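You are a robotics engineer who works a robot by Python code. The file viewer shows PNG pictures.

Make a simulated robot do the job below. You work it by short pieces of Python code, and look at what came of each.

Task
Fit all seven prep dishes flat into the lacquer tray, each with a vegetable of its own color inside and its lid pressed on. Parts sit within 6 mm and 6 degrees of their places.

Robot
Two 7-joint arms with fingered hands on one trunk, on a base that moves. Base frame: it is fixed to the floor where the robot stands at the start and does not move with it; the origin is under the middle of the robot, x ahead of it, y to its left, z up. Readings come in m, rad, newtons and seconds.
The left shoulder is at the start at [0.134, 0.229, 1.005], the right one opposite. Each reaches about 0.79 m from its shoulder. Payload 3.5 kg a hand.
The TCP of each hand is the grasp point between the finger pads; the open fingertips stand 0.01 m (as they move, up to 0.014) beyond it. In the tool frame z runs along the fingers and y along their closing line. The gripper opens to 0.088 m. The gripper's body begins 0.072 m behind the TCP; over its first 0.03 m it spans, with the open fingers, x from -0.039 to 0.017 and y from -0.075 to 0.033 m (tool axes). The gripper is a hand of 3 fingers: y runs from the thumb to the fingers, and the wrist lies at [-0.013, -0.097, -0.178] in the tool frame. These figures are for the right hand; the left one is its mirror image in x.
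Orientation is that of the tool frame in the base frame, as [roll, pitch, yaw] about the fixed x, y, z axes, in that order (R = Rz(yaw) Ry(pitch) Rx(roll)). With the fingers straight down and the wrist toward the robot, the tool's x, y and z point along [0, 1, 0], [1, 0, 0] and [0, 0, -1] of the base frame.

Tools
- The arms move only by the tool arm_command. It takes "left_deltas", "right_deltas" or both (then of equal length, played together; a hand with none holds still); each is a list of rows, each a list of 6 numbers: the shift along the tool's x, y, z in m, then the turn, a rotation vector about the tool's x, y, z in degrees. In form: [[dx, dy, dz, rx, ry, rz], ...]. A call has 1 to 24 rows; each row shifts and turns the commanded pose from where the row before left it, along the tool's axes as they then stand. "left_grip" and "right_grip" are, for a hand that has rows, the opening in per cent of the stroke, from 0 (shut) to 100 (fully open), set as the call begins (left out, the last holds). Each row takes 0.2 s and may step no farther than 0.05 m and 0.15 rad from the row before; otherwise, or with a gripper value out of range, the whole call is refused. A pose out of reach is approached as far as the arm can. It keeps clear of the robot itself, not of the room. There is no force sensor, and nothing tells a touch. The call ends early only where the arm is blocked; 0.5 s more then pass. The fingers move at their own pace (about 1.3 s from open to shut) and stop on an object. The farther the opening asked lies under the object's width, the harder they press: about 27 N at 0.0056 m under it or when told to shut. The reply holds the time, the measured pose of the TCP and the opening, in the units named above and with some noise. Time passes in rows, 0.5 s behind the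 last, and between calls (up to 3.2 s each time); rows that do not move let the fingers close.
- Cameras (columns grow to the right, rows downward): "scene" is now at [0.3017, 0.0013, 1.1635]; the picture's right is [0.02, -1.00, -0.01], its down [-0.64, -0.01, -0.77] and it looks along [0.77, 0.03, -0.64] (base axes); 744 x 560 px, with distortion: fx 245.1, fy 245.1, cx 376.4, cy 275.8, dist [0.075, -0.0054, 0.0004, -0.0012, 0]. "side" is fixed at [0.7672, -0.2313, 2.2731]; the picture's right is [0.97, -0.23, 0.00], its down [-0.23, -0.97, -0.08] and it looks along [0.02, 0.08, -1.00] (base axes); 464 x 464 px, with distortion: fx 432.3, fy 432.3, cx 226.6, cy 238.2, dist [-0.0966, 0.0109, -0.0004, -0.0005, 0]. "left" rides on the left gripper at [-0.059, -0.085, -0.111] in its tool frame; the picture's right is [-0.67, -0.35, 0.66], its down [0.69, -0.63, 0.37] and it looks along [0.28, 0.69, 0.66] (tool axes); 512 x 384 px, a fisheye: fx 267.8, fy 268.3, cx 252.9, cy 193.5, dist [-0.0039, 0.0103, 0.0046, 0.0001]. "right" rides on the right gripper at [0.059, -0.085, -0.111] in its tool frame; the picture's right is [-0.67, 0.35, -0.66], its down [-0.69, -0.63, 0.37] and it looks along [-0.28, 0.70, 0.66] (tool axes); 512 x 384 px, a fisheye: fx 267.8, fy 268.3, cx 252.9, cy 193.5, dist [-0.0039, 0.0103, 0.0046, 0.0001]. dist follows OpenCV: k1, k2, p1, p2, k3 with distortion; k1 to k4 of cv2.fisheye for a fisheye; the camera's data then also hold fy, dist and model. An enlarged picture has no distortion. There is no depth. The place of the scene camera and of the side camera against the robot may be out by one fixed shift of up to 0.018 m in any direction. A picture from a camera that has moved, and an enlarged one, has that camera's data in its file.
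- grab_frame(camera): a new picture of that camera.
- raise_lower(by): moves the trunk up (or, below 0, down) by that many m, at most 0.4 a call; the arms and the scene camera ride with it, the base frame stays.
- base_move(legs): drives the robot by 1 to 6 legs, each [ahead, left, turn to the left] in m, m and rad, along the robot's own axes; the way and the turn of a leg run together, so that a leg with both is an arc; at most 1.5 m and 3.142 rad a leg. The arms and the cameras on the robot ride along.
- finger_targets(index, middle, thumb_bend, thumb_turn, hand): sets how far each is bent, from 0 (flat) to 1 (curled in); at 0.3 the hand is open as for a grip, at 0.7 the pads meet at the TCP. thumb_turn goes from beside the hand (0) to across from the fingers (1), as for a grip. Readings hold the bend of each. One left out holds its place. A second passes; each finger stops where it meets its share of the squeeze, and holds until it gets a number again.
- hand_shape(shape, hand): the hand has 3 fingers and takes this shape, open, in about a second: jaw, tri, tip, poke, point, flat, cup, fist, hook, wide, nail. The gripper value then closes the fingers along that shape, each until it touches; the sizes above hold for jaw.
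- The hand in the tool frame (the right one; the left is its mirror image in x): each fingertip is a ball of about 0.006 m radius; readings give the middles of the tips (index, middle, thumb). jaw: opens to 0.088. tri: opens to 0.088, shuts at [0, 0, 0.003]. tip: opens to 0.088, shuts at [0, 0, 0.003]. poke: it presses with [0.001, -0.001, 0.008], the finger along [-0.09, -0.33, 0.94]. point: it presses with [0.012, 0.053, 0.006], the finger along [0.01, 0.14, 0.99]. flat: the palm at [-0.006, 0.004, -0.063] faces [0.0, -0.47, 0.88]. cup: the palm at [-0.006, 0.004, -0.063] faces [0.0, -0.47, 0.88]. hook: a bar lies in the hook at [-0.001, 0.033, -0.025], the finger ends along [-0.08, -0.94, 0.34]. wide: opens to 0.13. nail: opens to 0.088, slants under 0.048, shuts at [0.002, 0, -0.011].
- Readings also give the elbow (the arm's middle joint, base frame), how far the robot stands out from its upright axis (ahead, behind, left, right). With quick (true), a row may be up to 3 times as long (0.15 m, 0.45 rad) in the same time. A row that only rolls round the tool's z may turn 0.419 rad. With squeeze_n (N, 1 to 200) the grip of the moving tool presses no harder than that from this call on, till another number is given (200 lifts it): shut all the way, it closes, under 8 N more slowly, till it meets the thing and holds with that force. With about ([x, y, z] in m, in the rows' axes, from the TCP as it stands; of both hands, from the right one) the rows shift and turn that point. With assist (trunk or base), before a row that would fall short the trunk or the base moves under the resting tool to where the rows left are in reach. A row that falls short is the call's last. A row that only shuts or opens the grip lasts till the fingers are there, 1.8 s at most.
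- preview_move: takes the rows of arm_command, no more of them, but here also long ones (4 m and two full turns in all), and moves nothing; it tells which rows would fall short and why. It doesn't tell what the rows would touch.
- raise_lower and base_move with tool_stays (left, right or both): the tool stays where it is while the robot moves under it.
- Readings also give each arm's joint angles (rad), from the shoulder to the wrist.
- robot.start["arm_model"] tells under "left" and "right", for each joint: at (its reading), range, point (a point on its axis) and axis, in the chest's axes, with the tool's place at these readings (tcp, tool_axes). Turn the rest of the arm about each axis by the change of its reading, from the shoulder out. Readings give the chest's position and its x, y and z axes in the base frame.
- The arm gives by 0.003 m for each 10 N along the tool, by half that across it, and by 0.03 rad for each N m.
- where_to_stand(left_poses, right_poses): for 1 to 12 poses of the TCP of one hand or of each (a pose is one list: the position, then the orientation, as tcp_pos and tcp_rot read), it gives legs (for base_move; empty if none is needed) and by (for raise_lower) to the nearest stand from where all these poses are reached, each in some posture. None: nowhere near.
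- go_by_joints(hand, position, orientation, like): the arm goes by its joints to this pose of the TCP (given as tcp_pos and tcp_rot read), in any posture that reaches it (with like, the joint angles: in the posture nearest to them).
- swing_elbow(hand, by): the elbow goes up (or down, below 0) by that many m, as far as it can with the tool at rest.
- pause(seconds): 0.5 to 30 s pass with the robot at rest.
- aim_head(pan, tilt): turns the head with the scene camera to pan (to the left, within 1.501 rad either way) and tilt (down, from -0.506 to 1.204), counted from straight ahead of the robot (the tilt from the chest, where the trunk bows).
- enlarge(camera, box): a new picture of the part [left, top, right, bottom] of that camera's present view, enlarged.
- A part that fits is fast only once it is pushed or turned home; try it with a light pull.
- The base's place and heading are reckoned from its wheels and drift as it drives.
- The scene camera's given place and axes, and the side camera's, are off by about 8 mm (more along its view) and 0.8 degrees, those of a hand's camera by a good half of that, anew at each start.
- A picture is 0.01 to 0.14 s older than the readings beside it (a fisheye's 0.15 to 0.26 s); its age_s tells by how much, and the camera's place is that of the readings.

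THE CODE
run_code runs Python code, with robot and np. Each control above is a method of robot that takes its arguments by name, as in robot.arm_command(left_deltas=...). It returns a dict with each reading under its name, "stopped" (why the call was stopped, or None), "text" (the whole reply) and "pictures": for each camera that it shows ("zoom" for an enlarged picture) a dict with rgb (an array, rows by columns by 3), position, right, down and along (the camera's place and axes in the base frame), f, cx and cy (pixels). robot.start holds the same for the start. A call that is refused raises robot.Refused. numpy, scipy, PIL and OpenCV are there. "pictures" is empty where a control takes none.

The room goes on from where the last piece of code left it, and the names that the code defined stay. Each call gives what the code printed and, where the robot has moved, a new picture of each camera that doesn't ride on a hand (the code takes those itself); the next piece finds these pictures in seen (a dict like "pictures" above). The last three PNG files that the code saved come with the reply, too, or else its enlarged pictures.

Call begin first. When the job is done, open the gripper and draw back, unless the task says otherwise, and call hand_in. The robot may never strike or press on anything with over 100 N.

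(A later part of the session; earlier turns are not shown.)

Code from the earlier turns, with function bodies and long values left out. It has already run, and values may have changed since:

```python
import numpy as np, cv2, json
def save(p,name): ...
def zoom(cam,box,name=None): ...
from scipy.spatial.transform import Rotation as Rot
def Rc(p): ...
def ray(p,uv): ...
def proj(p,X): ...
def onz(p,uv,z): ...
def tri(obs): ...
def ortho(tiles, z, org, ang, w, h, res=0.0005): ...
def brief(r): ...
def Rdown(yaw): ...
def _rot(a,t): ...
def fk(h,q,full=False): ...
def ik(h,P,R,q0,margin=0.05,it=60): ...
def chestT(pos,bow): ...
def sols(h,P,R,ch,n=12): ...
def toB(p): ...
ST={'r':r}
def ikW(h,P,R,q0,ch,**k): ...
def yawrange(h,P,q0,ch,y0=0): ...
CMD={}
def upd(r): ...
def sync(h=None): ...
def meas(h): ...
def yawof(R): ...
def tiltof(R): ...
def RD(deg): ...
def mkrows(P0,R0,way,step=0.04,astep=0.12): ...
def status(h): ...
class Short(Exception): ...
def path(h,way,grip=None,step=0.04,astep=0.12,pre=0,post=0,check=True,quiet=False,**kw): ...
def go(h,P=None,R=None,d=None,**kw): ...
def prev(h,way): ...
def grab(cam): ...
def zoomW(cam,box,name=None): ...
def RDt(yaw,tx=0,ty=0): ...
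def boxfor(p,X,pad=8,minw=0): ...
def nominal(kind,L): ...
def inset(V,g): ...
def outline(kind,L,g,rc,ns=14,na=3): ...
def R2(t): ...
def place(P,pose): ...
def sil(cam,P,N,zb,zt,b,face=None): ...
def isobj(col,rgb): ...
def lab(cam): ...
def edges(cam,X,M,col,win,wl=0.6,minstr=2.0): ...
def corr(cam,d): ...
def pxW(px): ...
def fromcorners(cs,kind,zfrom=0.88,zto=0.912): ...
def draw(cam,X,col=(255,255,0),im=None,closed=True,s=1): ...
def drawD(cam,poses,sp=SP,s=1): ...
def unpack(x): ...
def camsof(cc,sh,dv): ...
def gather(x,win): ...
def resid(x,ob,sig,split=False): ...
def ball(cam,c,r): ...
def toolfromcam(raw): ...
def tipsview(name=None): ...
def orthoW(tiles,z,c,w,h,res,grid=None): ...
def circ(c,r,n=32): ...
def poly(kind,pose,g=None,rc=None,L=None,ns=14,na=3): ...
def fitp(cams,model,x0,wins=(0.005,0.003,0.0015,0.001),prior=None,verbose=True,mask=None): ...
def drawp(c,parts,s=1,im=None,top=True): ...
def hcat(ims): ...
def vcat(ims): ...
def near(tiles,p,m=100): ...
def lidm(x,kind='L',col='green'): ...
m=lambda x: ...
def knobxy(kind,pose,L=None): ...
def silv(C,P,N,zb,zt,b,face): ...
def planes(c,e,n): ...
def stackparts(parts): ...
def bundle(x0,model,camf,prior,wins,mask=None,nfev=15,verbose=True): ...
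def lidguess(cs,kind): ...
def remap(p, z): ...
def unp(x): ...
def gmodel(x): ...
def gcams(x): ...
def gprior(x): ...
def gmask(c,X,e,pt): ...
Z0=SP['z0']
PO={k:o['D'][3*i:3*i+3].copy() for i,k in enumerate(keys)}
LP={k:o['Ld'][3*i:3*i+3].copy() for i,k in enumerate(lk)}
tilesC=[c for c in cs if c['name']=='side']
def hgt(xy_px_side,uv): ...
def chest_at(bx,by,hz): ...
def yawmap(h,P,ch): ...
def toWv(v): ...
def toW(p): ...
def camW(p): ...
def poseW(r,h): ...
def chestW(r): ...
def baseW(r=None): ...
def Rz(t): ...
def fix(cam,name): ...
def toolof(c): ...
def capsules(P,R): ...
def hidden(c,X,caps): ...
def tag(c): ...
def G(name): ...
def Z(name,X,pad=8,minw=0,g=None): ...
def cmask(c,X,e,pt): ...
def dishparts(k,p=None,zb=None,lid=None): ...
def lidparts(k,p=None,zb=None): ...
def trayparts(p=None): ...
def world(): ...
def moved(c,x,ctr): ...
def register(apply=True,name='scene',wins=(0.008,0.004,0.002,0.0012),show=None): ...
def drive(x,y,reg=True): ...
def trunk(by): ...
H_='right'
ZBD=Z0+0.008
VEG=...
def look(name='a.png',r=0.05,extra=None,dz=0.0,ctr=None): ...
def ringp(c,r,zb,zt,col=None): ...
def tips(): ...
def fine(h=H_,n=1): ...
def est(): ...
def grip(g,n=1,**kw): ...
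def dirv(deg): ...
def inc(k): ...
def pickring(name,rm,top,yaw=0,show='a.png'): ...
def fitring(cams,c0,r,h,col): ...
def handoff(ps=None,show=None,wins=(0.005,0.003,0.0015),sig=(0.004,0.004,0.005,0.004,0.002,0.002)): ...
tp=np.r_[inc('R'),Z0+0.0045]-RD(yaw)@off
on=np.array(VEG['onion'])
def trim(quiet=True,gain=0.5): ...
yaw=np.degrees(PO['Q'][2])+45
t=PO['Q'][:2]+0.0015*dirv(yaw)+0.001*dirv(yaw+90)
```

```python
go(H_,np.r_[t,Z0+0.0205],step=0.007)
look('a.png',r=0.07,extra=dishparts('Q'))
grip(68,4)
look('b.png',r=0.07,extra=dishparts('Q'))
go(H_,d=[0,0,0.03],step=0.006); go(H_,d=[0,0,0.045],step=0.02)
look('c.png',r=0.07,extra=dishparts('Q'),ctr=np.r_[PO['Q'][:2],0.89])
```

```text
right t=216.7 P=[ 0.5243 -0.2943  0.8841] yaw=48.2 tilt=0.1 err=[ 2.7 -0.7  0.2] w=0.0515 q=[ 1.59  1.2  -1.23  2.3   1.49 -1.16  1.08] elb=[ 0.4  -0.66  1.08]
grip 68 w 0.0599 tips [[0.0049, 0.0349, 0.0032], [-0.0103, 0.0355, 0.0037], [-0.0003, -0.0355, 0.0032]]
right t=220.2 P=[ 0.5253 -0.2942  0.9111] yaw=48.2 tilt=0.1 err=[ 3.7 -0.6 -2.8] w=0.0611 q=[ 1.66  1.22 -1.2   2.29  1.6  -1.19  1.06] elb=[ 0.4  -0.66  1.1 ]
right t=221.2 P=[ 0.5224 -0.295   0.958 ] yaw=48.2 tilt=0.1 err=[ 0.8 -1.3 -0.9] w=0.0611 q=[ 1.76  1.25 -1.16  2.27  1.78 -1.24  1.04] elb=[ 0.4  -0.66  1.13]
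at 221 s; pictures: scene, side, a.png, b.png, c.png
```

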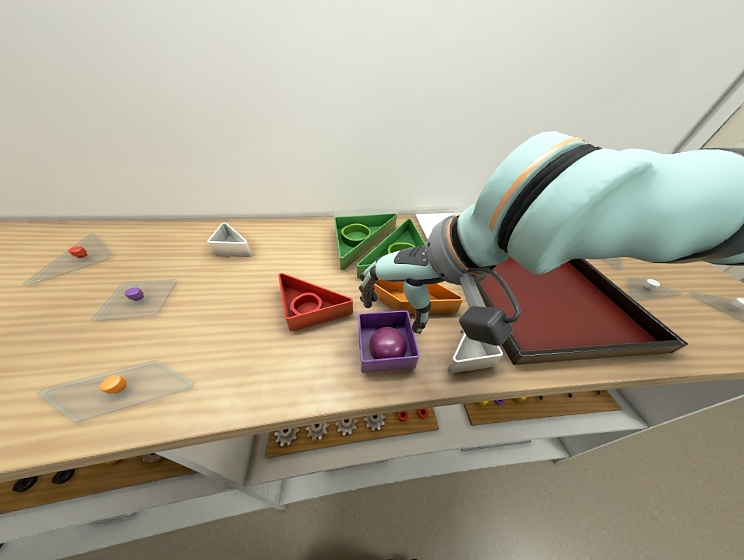

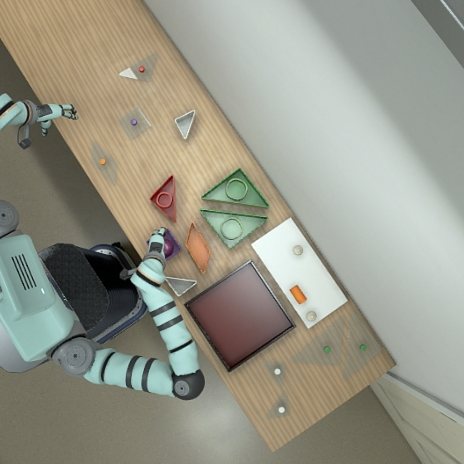

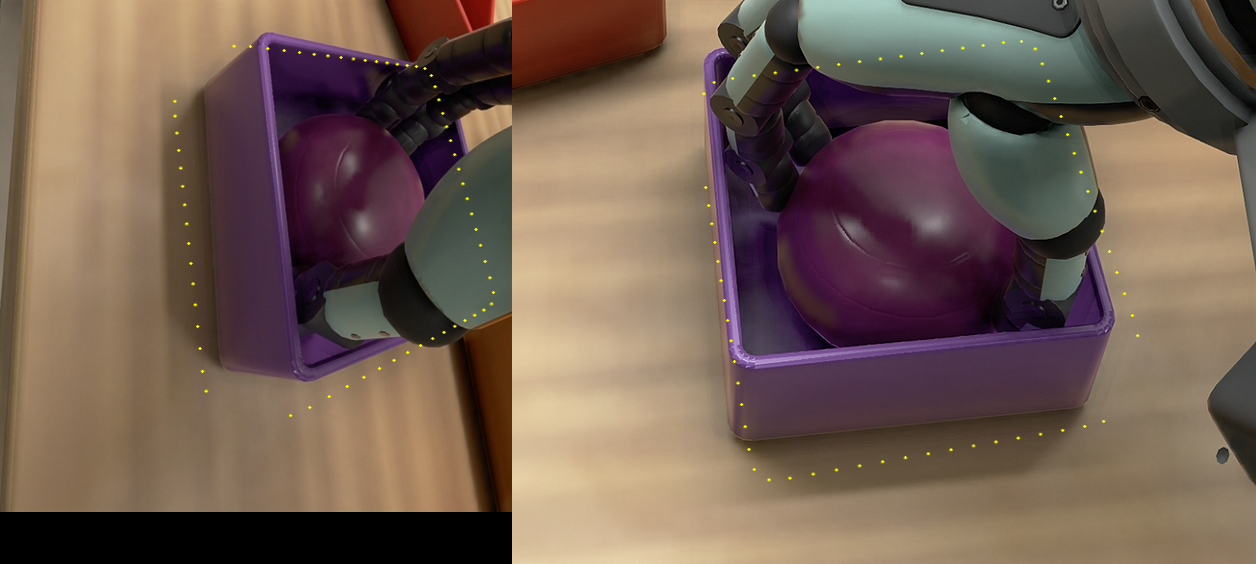

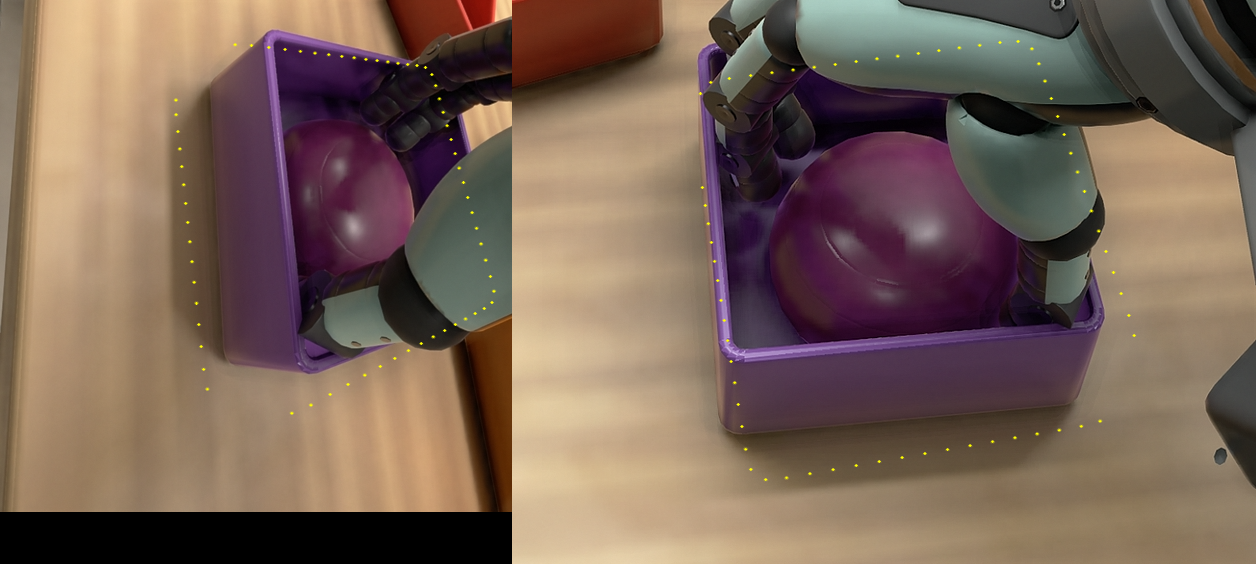

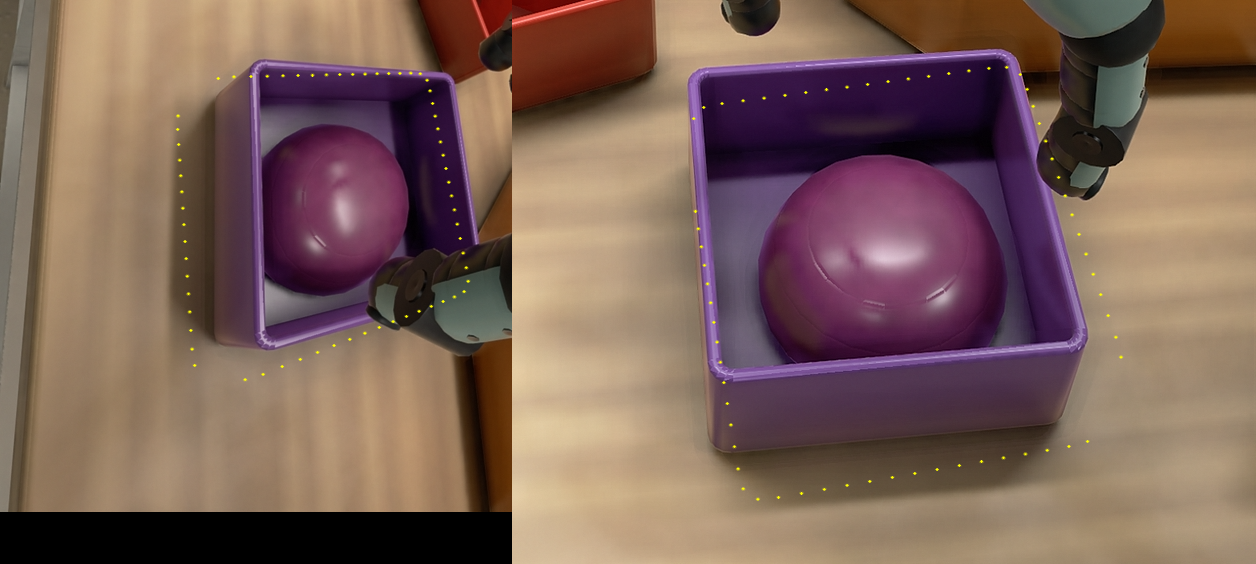

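```python
SIDE_RAW=camW.__call__ if False else None
_side_ref=tilesC[0]
def Zside(p,half=39):
    g=dict(robot.start['pictures']['side'])
    for k in ['position','right','down','along']: g[k]=_side_ref[k]
    u=proj(g,p)[0]; z=zoom('side',[u[0]-half,u[1]-half,u[0]+half,u[1]+half])
    for k in ['position','right','down','along']: z[k]=_side_ref[k]
    z['name']='side'; return tag(z)
def locate(k,show=None,use=('side','scene'),wins=(0.012,0.006,0.003,0.0015,0.001),lid=False,apply=True):
    S=LP if lid else PO; p0=S[k].copy(); f=(lambda x:lidparts(k,x)) if lid else (lambda x:dishparts(k,x))
    pt=f(p0)[0]; X=np.r_[np.c_[pt['P'],np.full(len(pt['P']),Z0)],np.c_[pt['P'],np.full(len(pt['P']),pt['zt']+0.02)]]
    cams=[Zside(np.r_[p0[:2],pt['zt']],42) if n=='side' else Z(n,X,14,70) for n in use]
    for c in cams: lab(c)
    x=bundle(p0,f,lambda x:cams,lambda x:(x-p0)/[0.02,0.02,0.3],wins,cmask,verbose=False)
    print('locate',k,x[:2],'%.2f deg'%np.degrees(x[2]),'moved',((x-p0)[:2]*1000).round(1),'%.2f'%np.degrees(x[2]-p0[2]),'n=%d med=%.2f'%ST['fitq'])
    if apply: S[k]=x
    if show: save(hcat([drawp(c,f(x)) for c in cams]),show)
    return x
go(H_,[0.60,-0.50,1.0],0,grip=50)
PO['Q'][:2]+=[0.008,0.004]
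locate('Q','a.png')
for k in ['R','G1','G2']: locate(k)
drive(0.13,-0.47)
upd(robot.hand_shape(shape='tip',hand=H_))
ga=np.array(VEG['ga2'])
path(H_,[(np.r_[ga,0.96],0),(np.r_[ga,0.912],0)],grip=52); trim(False); upd(robot.pause(seconds=0.5))
cams=look('b.png',r=0.05,extra=ringp(ga,0.016,ZBD+0.008,ZBD+0.010)+ringp(ga,0.002,ZBD+0.022,ZBD+0.023)); print(tips())
```

```text
right t=223.4 P=[ 0.6028 -0.5021  1.0003] yaw=-0.0 tilt=0.2 err=[ 2.8 -2.1  0.3] w=0.0437 q=[ 1.76  1.64 -1.19  2.09  1.83 -1.47  1.38] elb=[ 0.3  -0.72  1.15]
locate Q [ 0.53   -0.2923] -1.39 deg moved [ 0.6 -0.8] -4.52 n=93 med=0.10
locate R [ 0.6204 -0.1687] 148.56 deg moved [-0.2 -0.1] -0.02 n=58 med=0.11
locate G1 [ 0.8215 -0.2767] 48.06 deg moved [-0. -0.] -0.02 n=64 med=0.14
locate G2 [ 0.7479 -0.3592] -131.03 deg moved [-1.1  0.5] 0.07 n=78 med=0.29
register scene d(mm,mrad)= [ 0.9 -5.3 -2.1  0.1 -1.1 -0.7] n=1388 med=0.23
base [ 0.1337 -0.4726 -0.0009]
right t=229.0 P=[ 0.7921 -0.7418  0.9101] yaw=0.2 tilt=0.4 err=[-0.4 -1.3 -1.9] w=0.0461 q=[ 1.61  1.25 -1.22  1.59  1.57 -1.28  1.18] elb=[ 0.46 -0.92  1.09]
right t=229.6 P=[ 0.7925 -0.7401  0.9114] yaw=-0.2 tilt=0.2 err=[ 0.   0.4 -0.6] w=0.0457 q=[ 1.61  1.24 -1.23  1.6   1.56 -1.28  1.2 ] elb=[ 0.46 -0.92  1.09]
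[[ 0.8217 -0.7406  0.9094]
 [ 0.7891 -0.7468  0.9503]
 [ 0.7629 -0.7404  0.9087]]
at 230 s; pictures: scene, side, a.png, b.png
```

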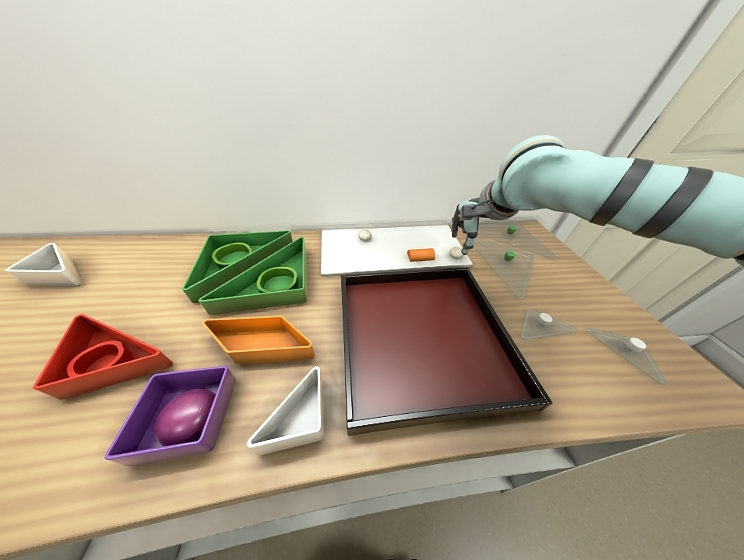

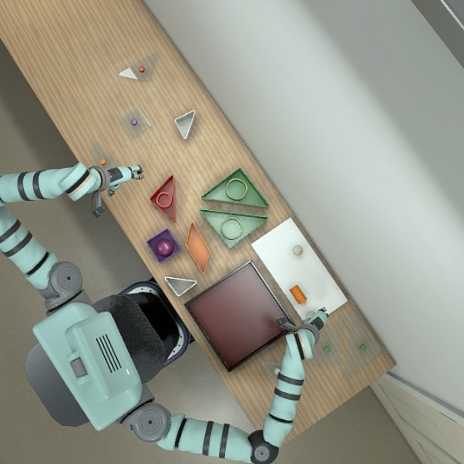

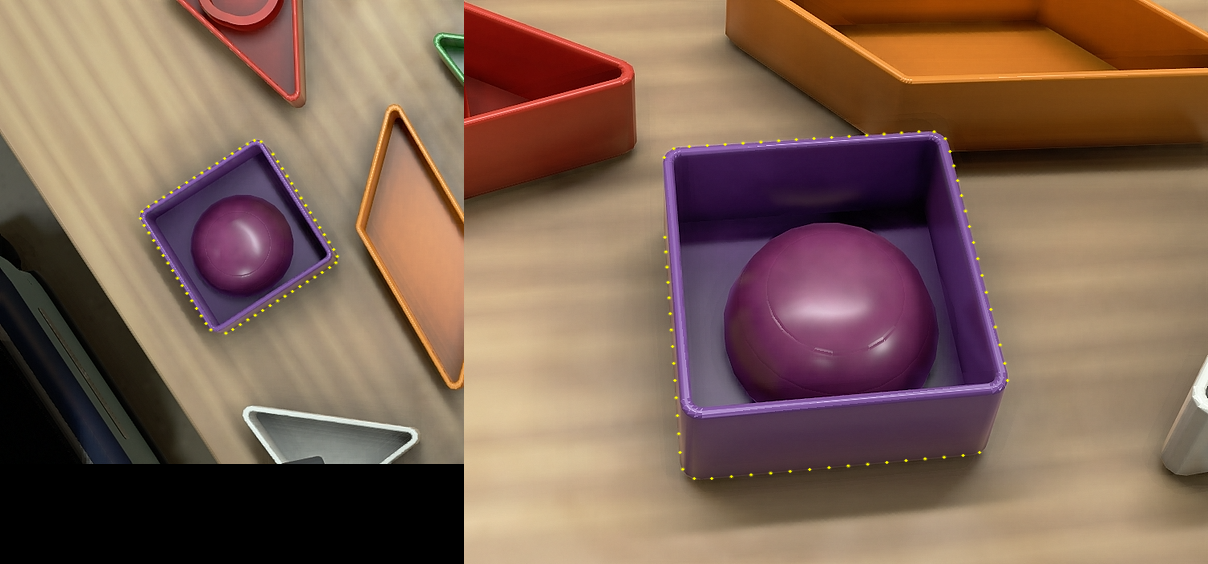

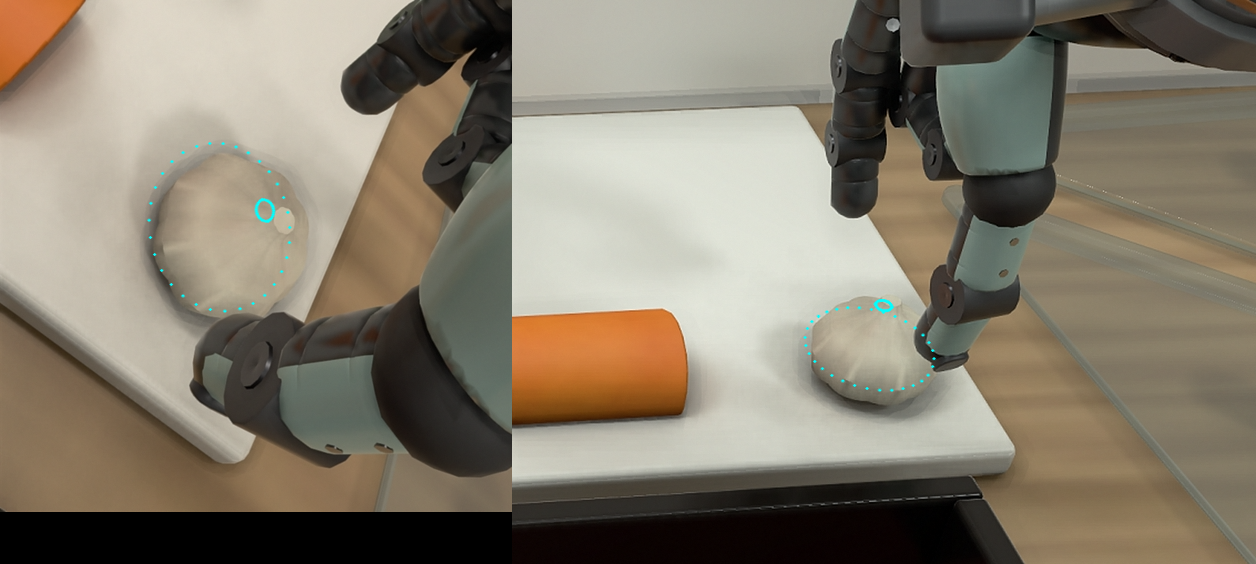

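```python
X,e=tri([(cams[0],(284,220)),(cams[1],(385,301))]); print(X,e,X[2]-ZBD, onz(cams[0],(284,220),X[2]), toolof(cams[0])[0])
ga=np.array([0.7925,-0.7425])
go(H_,np.r_[ga,ZBD+0.0165],step=0.008)
grip(20,4,squeeze_n=6)
look('a.png',r=0.045)
go(H_,d=[0,0,0.024],step=0.008); go(H_,np.r_[ga,0.95],step=0.02)
cams=look('b.png',r=0.045); print(ST['r']['right_fingertips'])
```

```text
[ 0.7936 -0.7447  0.8941] [0.0002, 0.0002] 0.022691887846677083 [[ 0.7935 -0.745   0.8941]] [ 0.7926 -0.7409  0.9105]
right t=231.3 P=[ 0.7925 -0.7421  0.8878] yaw=-0.2 tilt=0.3 err=[ 0.   0.4 -0.1] w=0.0457 q=[ 1.56  1.24 -1.23  1.6   1.5  -1.23  1.2 ] elb=[ 0.46 -0.92  1.08]
grip 20 w 0.0268 tips [[0.0004, 0.0184, 0.003], [-0.0071, -0.0033, -0.0465], [0.0, -0.0194, 0.002]]
right t=233.8 P=[ 0.7916 -0.7419  0.9122] yaw=-0.2 tilt=0.3 err=[-0.9  0.6  0.3] w=0.0267 q=[ 1.62  1.25 -1.25  1.6   1.56 -1.27  1.19] elb=[ 0.45 -0.92  1.1 ]
right t=234.6 P=[ 0.7917 -0.7403  0.9518] yaw=-0.2 tilt=0.3 err=[-0.8  2.2  1.8] w=0.0267 q=[ 1.69  1.26 -1.22  1.58  1.65 -1.35  1.18] elb=[ 0.46 -0.92  1.11]
[[0.0004, 0.0184, 0.003], [-0.0067, -0.0022, -0.0493], [0.0, -0.0194, 0.002]]
at 235 s; pictures: scene, side, a.png, b.png
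```

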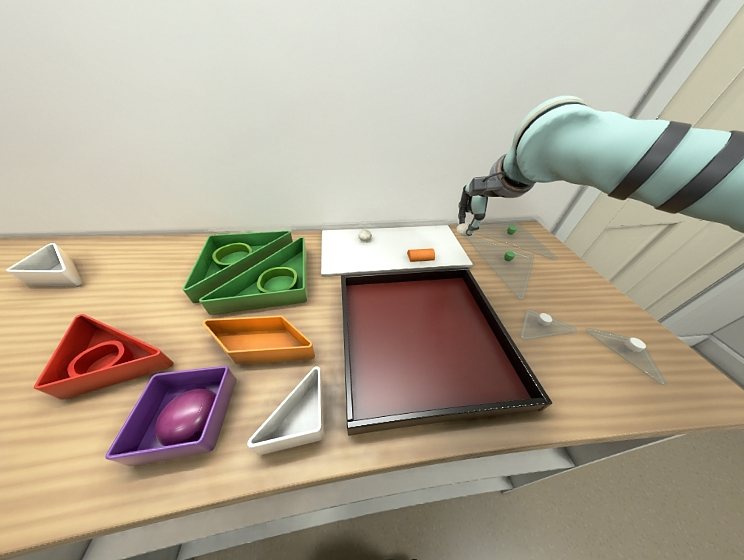

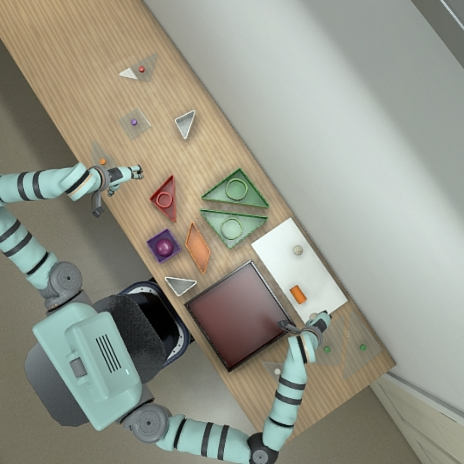

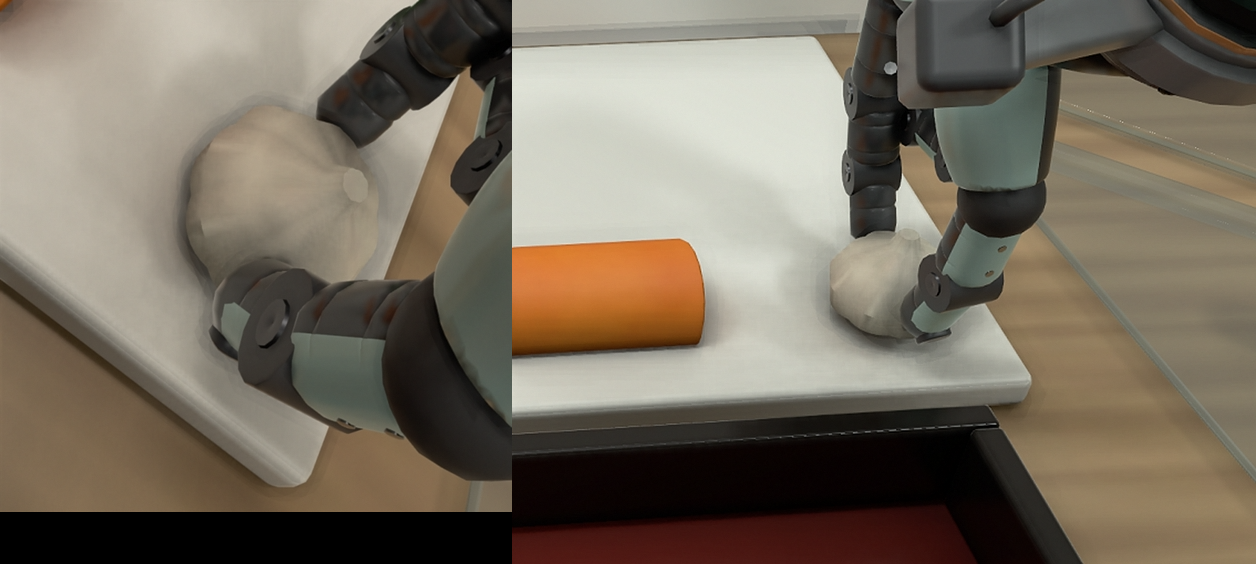

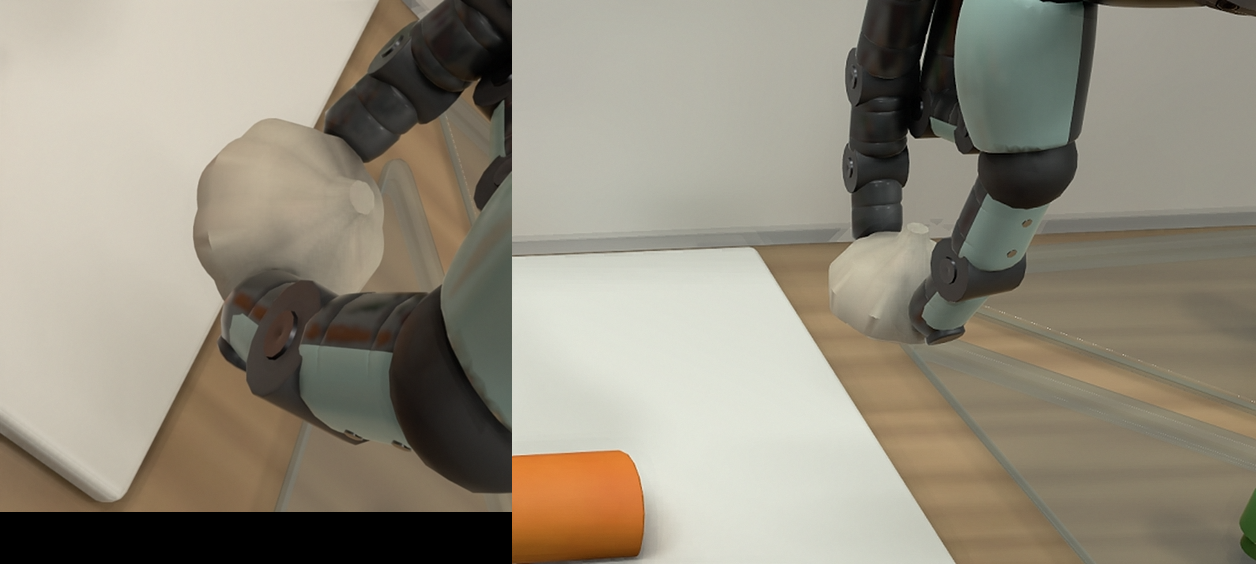

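```python
drive(0.02,-0.17); register()
locate('W1',use=('side',),apply=False); locate('W1',use=('scene',),apply=False)
def garlic_target(k,side):
    # side=+1: thumb toward the acute vertex at local +y ; returns centre and hand yaw
    p=PO[k]; c=inc(k)+R2(p[2])@np.array([-0.0028,side*0.005]); v=place(np.array([[-0.0135+0.0048-0.001,side*0.035]]),p)[0]
    return c,np.degrees(np.arctan2(*(c-v)[[1,0]]))
for s in (1,-1): print(garlic_target('W1',s))
c,yaw=garlic_target('W1',-1); t=c-(RD(yaw)@np.array([-0.0015,0,0]))[:2]
print(prev(H_,[(np.r_[t,0.95],yaw),(np.r_[t,0.89],yaw)]))
path(H_,[(np.r_[t,0.955],yaw),(np.r_[t,0.92],yaw)]); trim(False); upd(robot.pause(seconds=0.5))
x=handoff(dishparts('W1'))
look('a.png',r=0.06,extra=dishparts('W1')+ringp(c,0.016,0.911,0.913))
```

```text
register scene d(mm,mrad)= [-4.7  2.8 -5.3  0.1 -0.8 -0.1] n=1520 med=0.36
base [ 0.016  -0.1633 -0.0062]
register scene d(mm,mrad)= [-0.  -0.  -0.   0.2 -0.8 -0.2] n=1498 med=0.36
locate W1 [ 0.505  -0.4242] -131.98 deg moved [-0.1  0.1] 0.01 n=11 med=0.09
locate W1 [ 0.5044 -0.4242] -131.85 deg moved [-0.6  0.1] 0.13 n=31 med=0.08
(array([ 0.5074, -0.4292]), np.float64(159.40755510034901))
(array([ 0.4999, -0.4225]), np.float64(-63.37900851611792))
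every row is in reach
right fingertips at the last pose, as now bent (base frame): [[0.64, -0.227, 0.888], [0.62, -0.218, 0.939], [0.613, -0.202, 0.888]]
right t=241.1 P=[ 0.5042 -0.4203  0.9192] yaw=-63.4 tilt=0.3 err=[ 3.   1.5 -0.8] w=0.0262 q=[ 2.37  1.21 -2.08  2.17  2.04 -1.87  3.02] elb=[ 0.33 -0.57  1.23]
right t=242.2 P=[ 0.5034 -0.4233  0.9204] yaw=-63.4 tilt=0.3 err=[ 2.1 -1.5  0.4] w=0.0262 q=[ 2.37  1.22 -2.08  2.18  2.05 -1.87  3.02] elb=[ 0.32 -0.57  1.23]
hand off (x,y,yaw,z,rx,ry) [ 0.7 -0.7  0.2 -0.5 -0.   0.1] sd [0.5 1.2 4.7 1.2 2.  2. ] n=20 med=0.09  cam-read [-1.   1.1 -0.7]
at 243 s; pictures: scene, side, a.png
```

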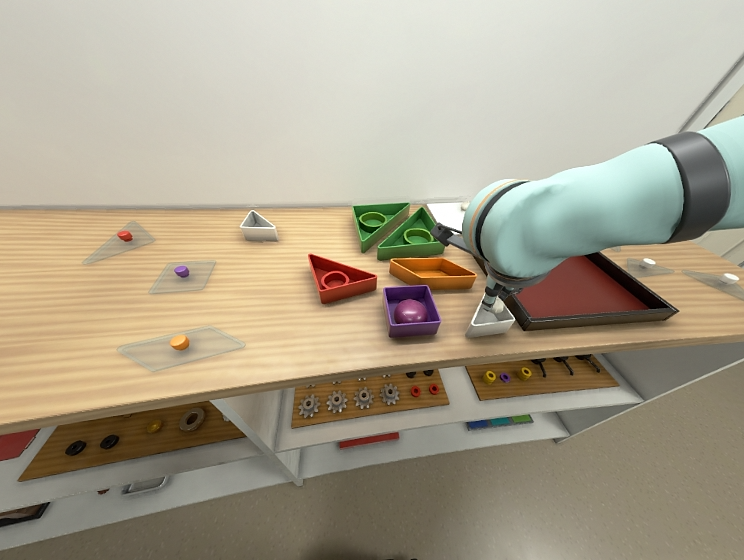

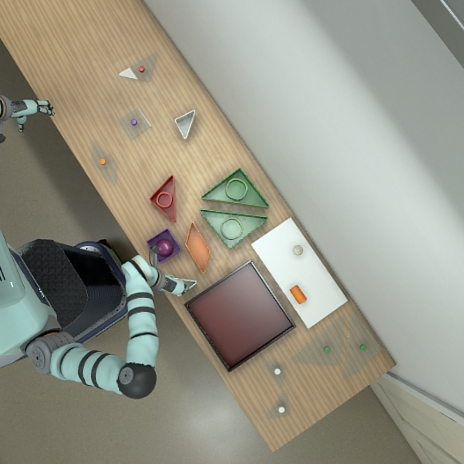

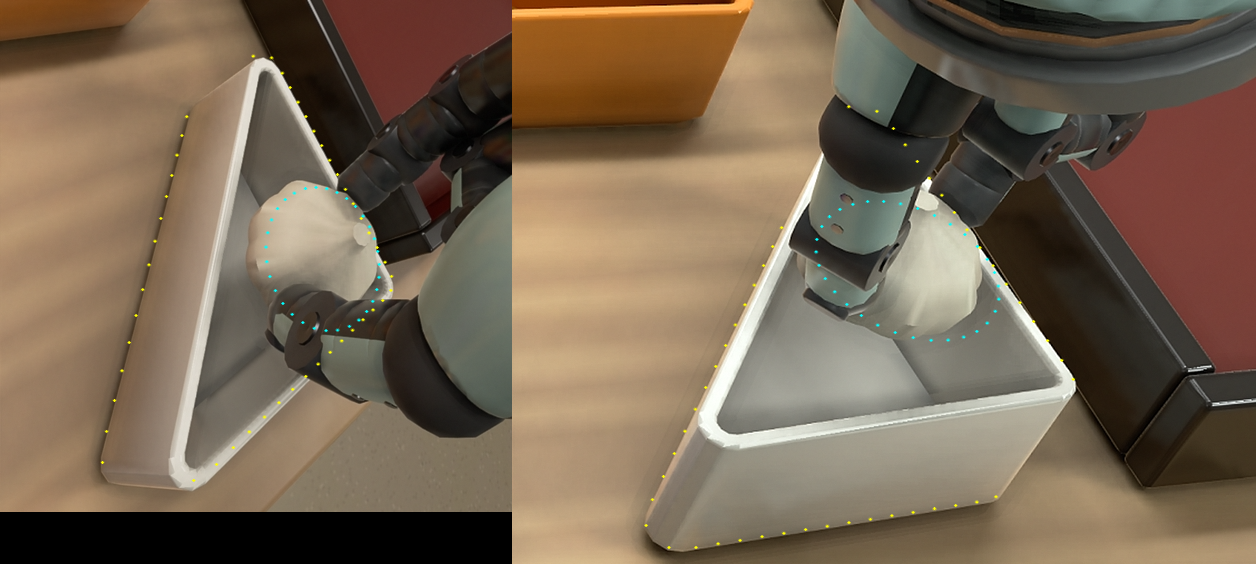

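```python
go(H_,d=[-0.003,-0.0003,-0.006],quiet=True)
go(H_,np.r_[CMD[H_][0][:2],0.8905],step=0.006)
look('a.png',r=0.06,extra=dishparts('W1'))
grip(38,4)
look('b.png',r=0.06,extra=dishparts('W1'))
go(H_,d=[0,0,0.02],step=0.005); go(H_,d=[0,0,0.045],step=0.02)
look('c.png',r=0.06,extra=dishparts('W1'),ctr=np.r_[PO['W1'][:2],0.89])
```

```text
right t=244.6 P=[ 0.5012 -0.4232  0.8902] yaw=-63.4 tilt=0.3 err=[ 2.9 -1.1 -0.3] w=0.026 q=[ 2.42  1.14 -2.23  2.18  1.95 -1.7   3.01] elb=[ 0.33 -0.55  1.24]
grip 38 w 0.0304 tips [[-0.0002, 0.0191, 0.0026], [-0.0067, -0.0022, -0.0493], [0.0001, -0.0218, 0.0016]]
right t=247.4 P=[ 0.5003 -0.4245  0.9104] yaw=-63.4 tilt=0.3 err=[ 2.  -2.4 -0.1] w=0.034 q=[ 2.47  1.16 -2.23  2.18  2.   -1.73  2.98] elb=[ 0.32 -0.55  1.24]
right t=248.4 P=[ 0.4996 -0.4249  0.9546] yaw=-63.4 tilt=0.2 err=[ 1.3 -2.7 -0.9] w=0.034 q=[ 2.59  1.2  -2.22  2.16  2.13 -1.8   2.91] elb=[ 0.3  -0.56  1.26]
at 248 s; pictures: scene, side, a.png, b.png, c.png
```

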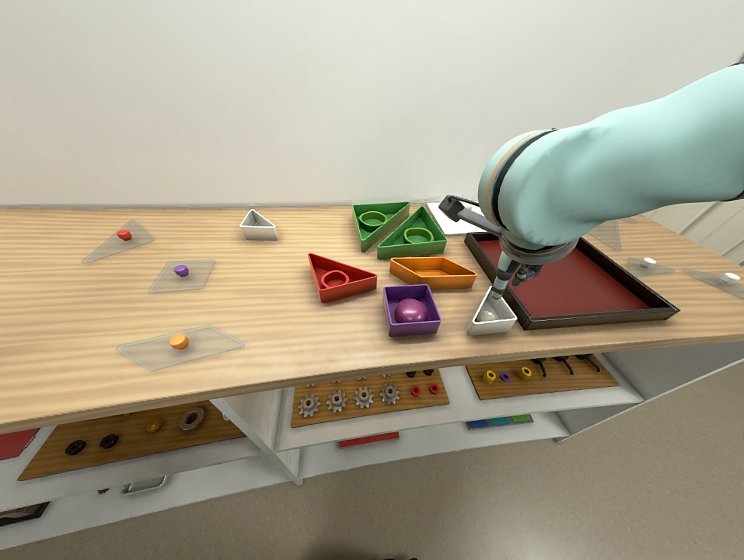

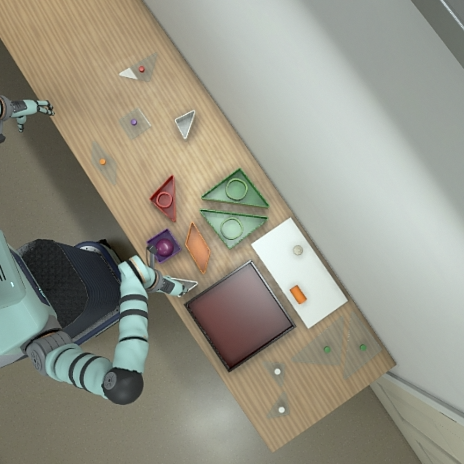

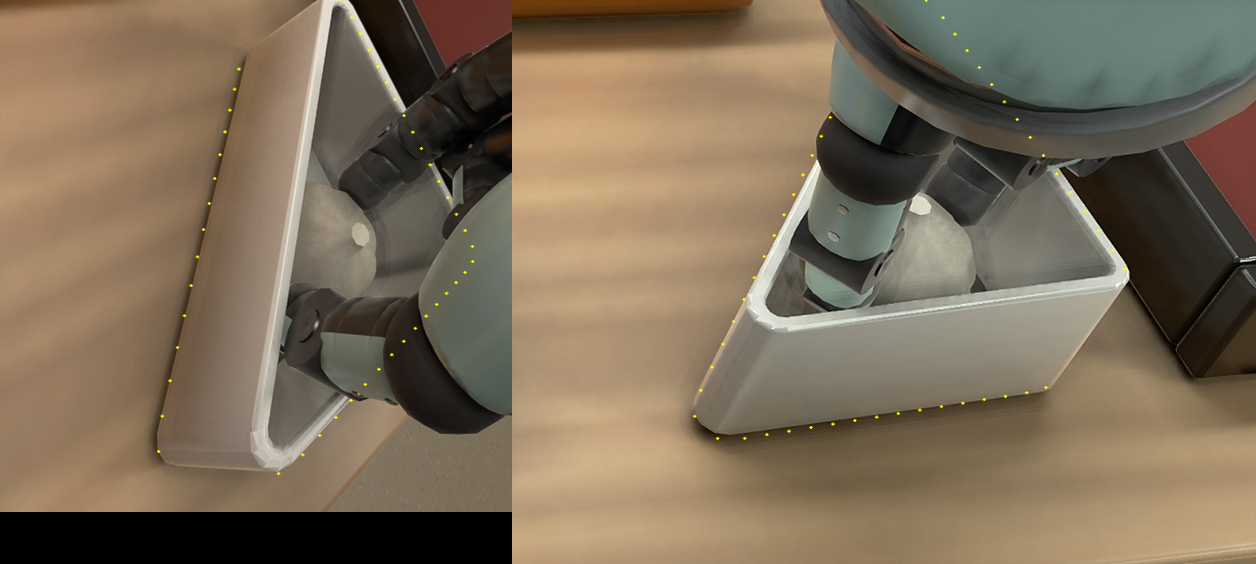

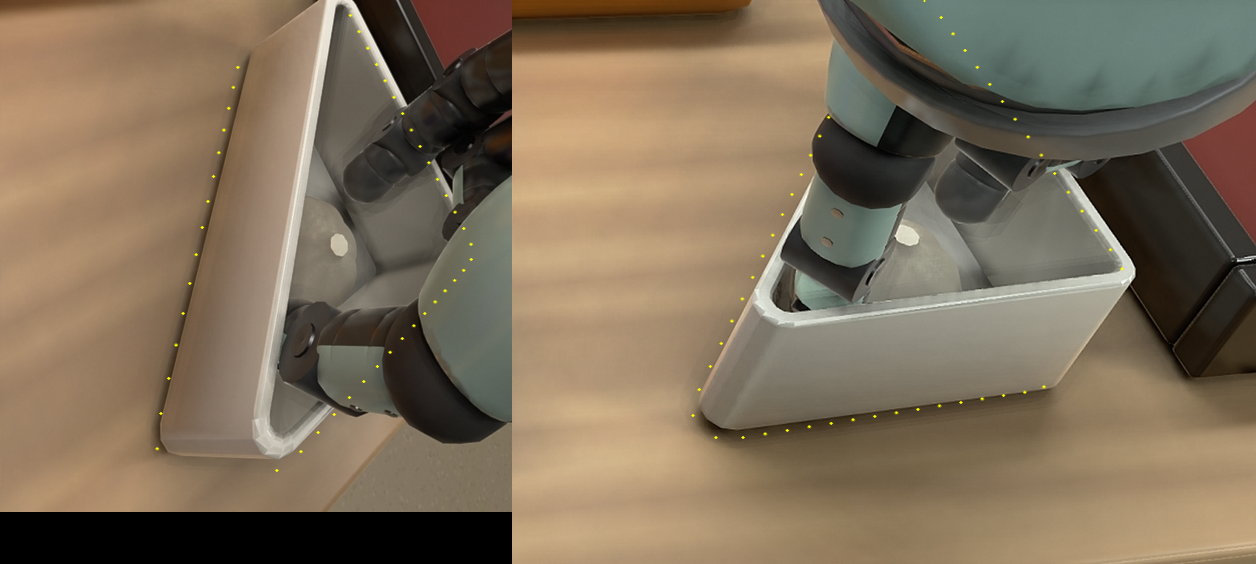

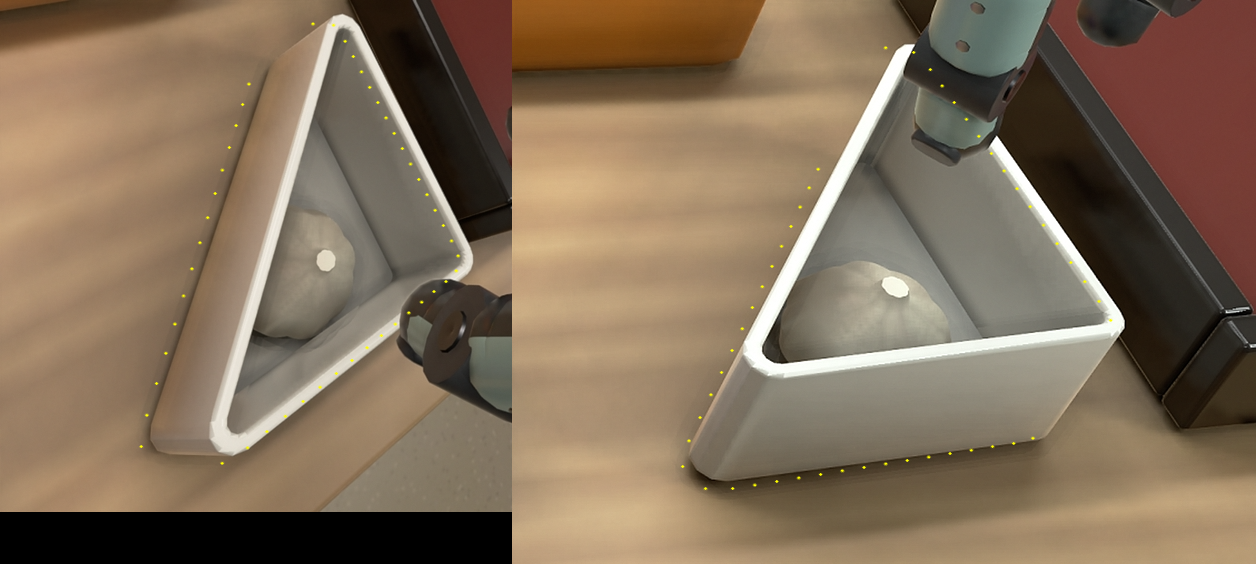

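```python
go(H_,[0.52,-0.52,0.99],0,grip=80)
locate('W1')
drive(0.14,-0.53)
ca=np.array([0.7972,-0.6618])
print(prev(H_,[(np.r_[ca,0.96],90),(np.r_[ca,0.882],90),(np.r_[ca,0.96],90),(np.r_[PO['O'][:2],0.96],76),(np.r_[PO['O'][:2],0.88],76)]))
path(H_,[(np.r_[ca,0.96],90),(np.r_[ca,0.905],90)]); trim(False); upd(robot.pause(seconds=0.5))
def rect(c,a,b,zb,zt,yaw=0):
    P=np.array([[a*s,b*t] for s,t in [(1,-1),(1,-.5),(1,0),(1,.5),(1,1),(.5,1),(0,1),(-.5,1),(-1,1),(-1,.5),(-1,0),(-1,-.5),(-1,-1),(-.5,-1),(0,-1),(.5,-1)]]); N=P/np.linalg.norm(P,axis=1,keepdims=True)
    return [dict(P=place(P,np.r_[c,yaw]),N=N,zb=zb,zt=zt,b=0.0)]
cams=look('a.png',r=0.06,extra=rect(ca,0.015,0.028,ZBD,ZBD)); print(tips())
```

```text
right t=251.5 P=[ 0.5227 -0.5199  0.9906] yaw=-0.1 tilt=0.4 err=[2.7 0.1 0.6] w=0.0696 q=[ 2.41  1.87 -1.97  2.12  1.81 -1.24  1.1 ] elb=[ 0.18 -0.68  1.16]
locate W1 [ 0.5061 -0.4274] -133.59 deg moved [ 1.1 -3. ] -1.60 n=59 med=0.10
register scene d(mm,mrad)= [  1.6 -10.   -2.2   0.1  -1.   -0.5] n=1447 med=0.21
base [ 0.1471 -0.5327 -0.0014]
every row is in reach
right fingertips at the last pose, as now bent (base frame): [[0.695, -0.066, 0.876], [0.707, -0.11, 0.919], [0.705, -0.148, 0.877]]
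right t=259.3 P=[ 0.7922 -0.661   0.9058] yaw=90.0 tilt=0.2 err=[-5.   0.8  0.8] w=0.0696 q=[ 1.66  0.8  -1.09  0.97  2.53 -1.62 -0.61] elb=[ 0.54 -0.87  1.06]
right t=260.0 P=[ 0.7961 -0.6635  0.9057] yaw=90.0 tilt=0.2 err=[-1.1 -1.7  0.7] w=0.0696 q=[ 1.66  0.79 -1.09  0.95  2.53 -1.64 -0.61] elb=[ 0.54 -0.87  1.06]
[[ 0.7967 -0.6221  0.9028]
 [ 0.8033 -0.6675  0.9458]
 [ 0.7968 -0.7054  0.9042]]
at 260 s; pictures: scene, side, a.png
```

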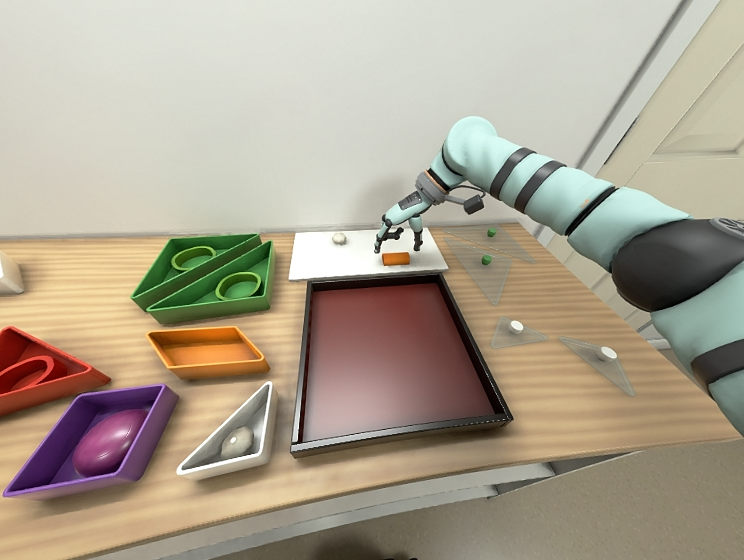

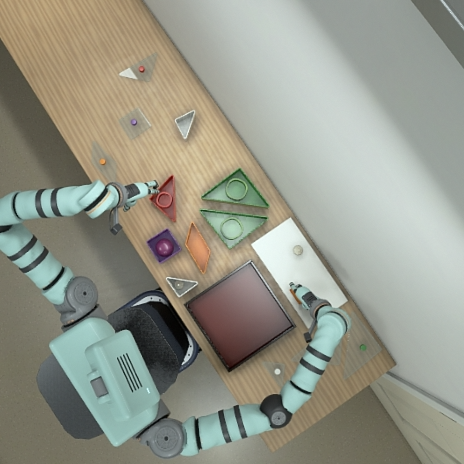

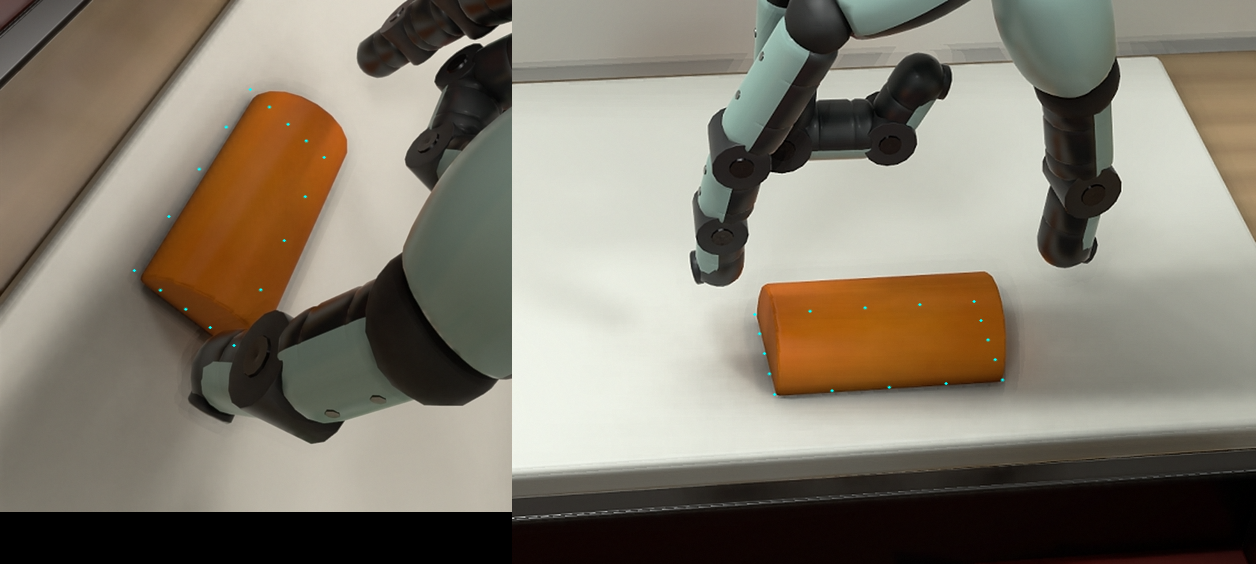

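```python
def drive(x,y,reg=True):
    b=baseW(); d=R2(-b[2])@(np.array([x,y])-b[:2])
    legs=[[float(d[0]),float(d[1]),0.]]
    if abs(b[2])>0.03: legs.append([0,0,float(-b[2])])
    r=upd(robot.base_move(legs=legs)); upd(robot.pause(seconds=0.5)); b2=baseW(); R=Rz(b2[2]-b[2])
    for h in CMD: CMD[h]=(R@(CMD[h][0]-np.r_[b[:2],0])+np.r_[b2[:2],0],R@CMD[h][1])
    if reg:
        x_=register(wins=(0.016,0.008,0.004,0.002,0.0012))
        if np.abs(x_[:2]).max()>0.012: register()
    print('base',baseW())
go(H_,np.r_[ca+[0.002,0.001],ZBD+0.0115],step=0.008)
grip(40,4,squeeze_n=8)
look('a.png',r=0.06)
go(H_,d=[0,0,0.024],step=0.008); go(H_,d=[0,0,0.05],step=0.02)
look('b.png',r=0.06)
```

```text
right t=261.5 P=[ 0.7978 -0.6619  0.8828] yaw=90.0 tilt=0.2 err=[-1.4 -1.1 -0.1] w=0.0696 q=[ 1.62  0.77 -1.09  0.93  2.5  -1.61 -0.65] elb=[ 0.54 -0.87  1.05]
grip 40 w 0.0498 tips [[-0.0002, 0.0296, 0.0024], [-0.0076, -0.0019, -0.0468], [-0.0003, -0.0321, 0.0029]]
right t=264.2 P=[ 0.799  -0.661   0.9081] yaw=90.0 tilt=0.2 err=[-0.2 -0.2  1.2] w=0.0498 q=[ 1.66  0.78 -1.08  0.92  2.53 -1.65 -0.61] elb=[ 0.54 -0.87  1.06]
right t=265.4 P=[ 0.7997 -0.6612  0.9586] yaw=90.0 tilt=0.2 err=[ 0.5 -0.4  1.7] w=0.0498 q=[ 1.75  0.78 -1.06  0.87  2.59 -1.76 -0.53] elb=[ 0.54 -0.86  1.09]
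at 265 s; pictures: scene, side, a.png, b.png
```

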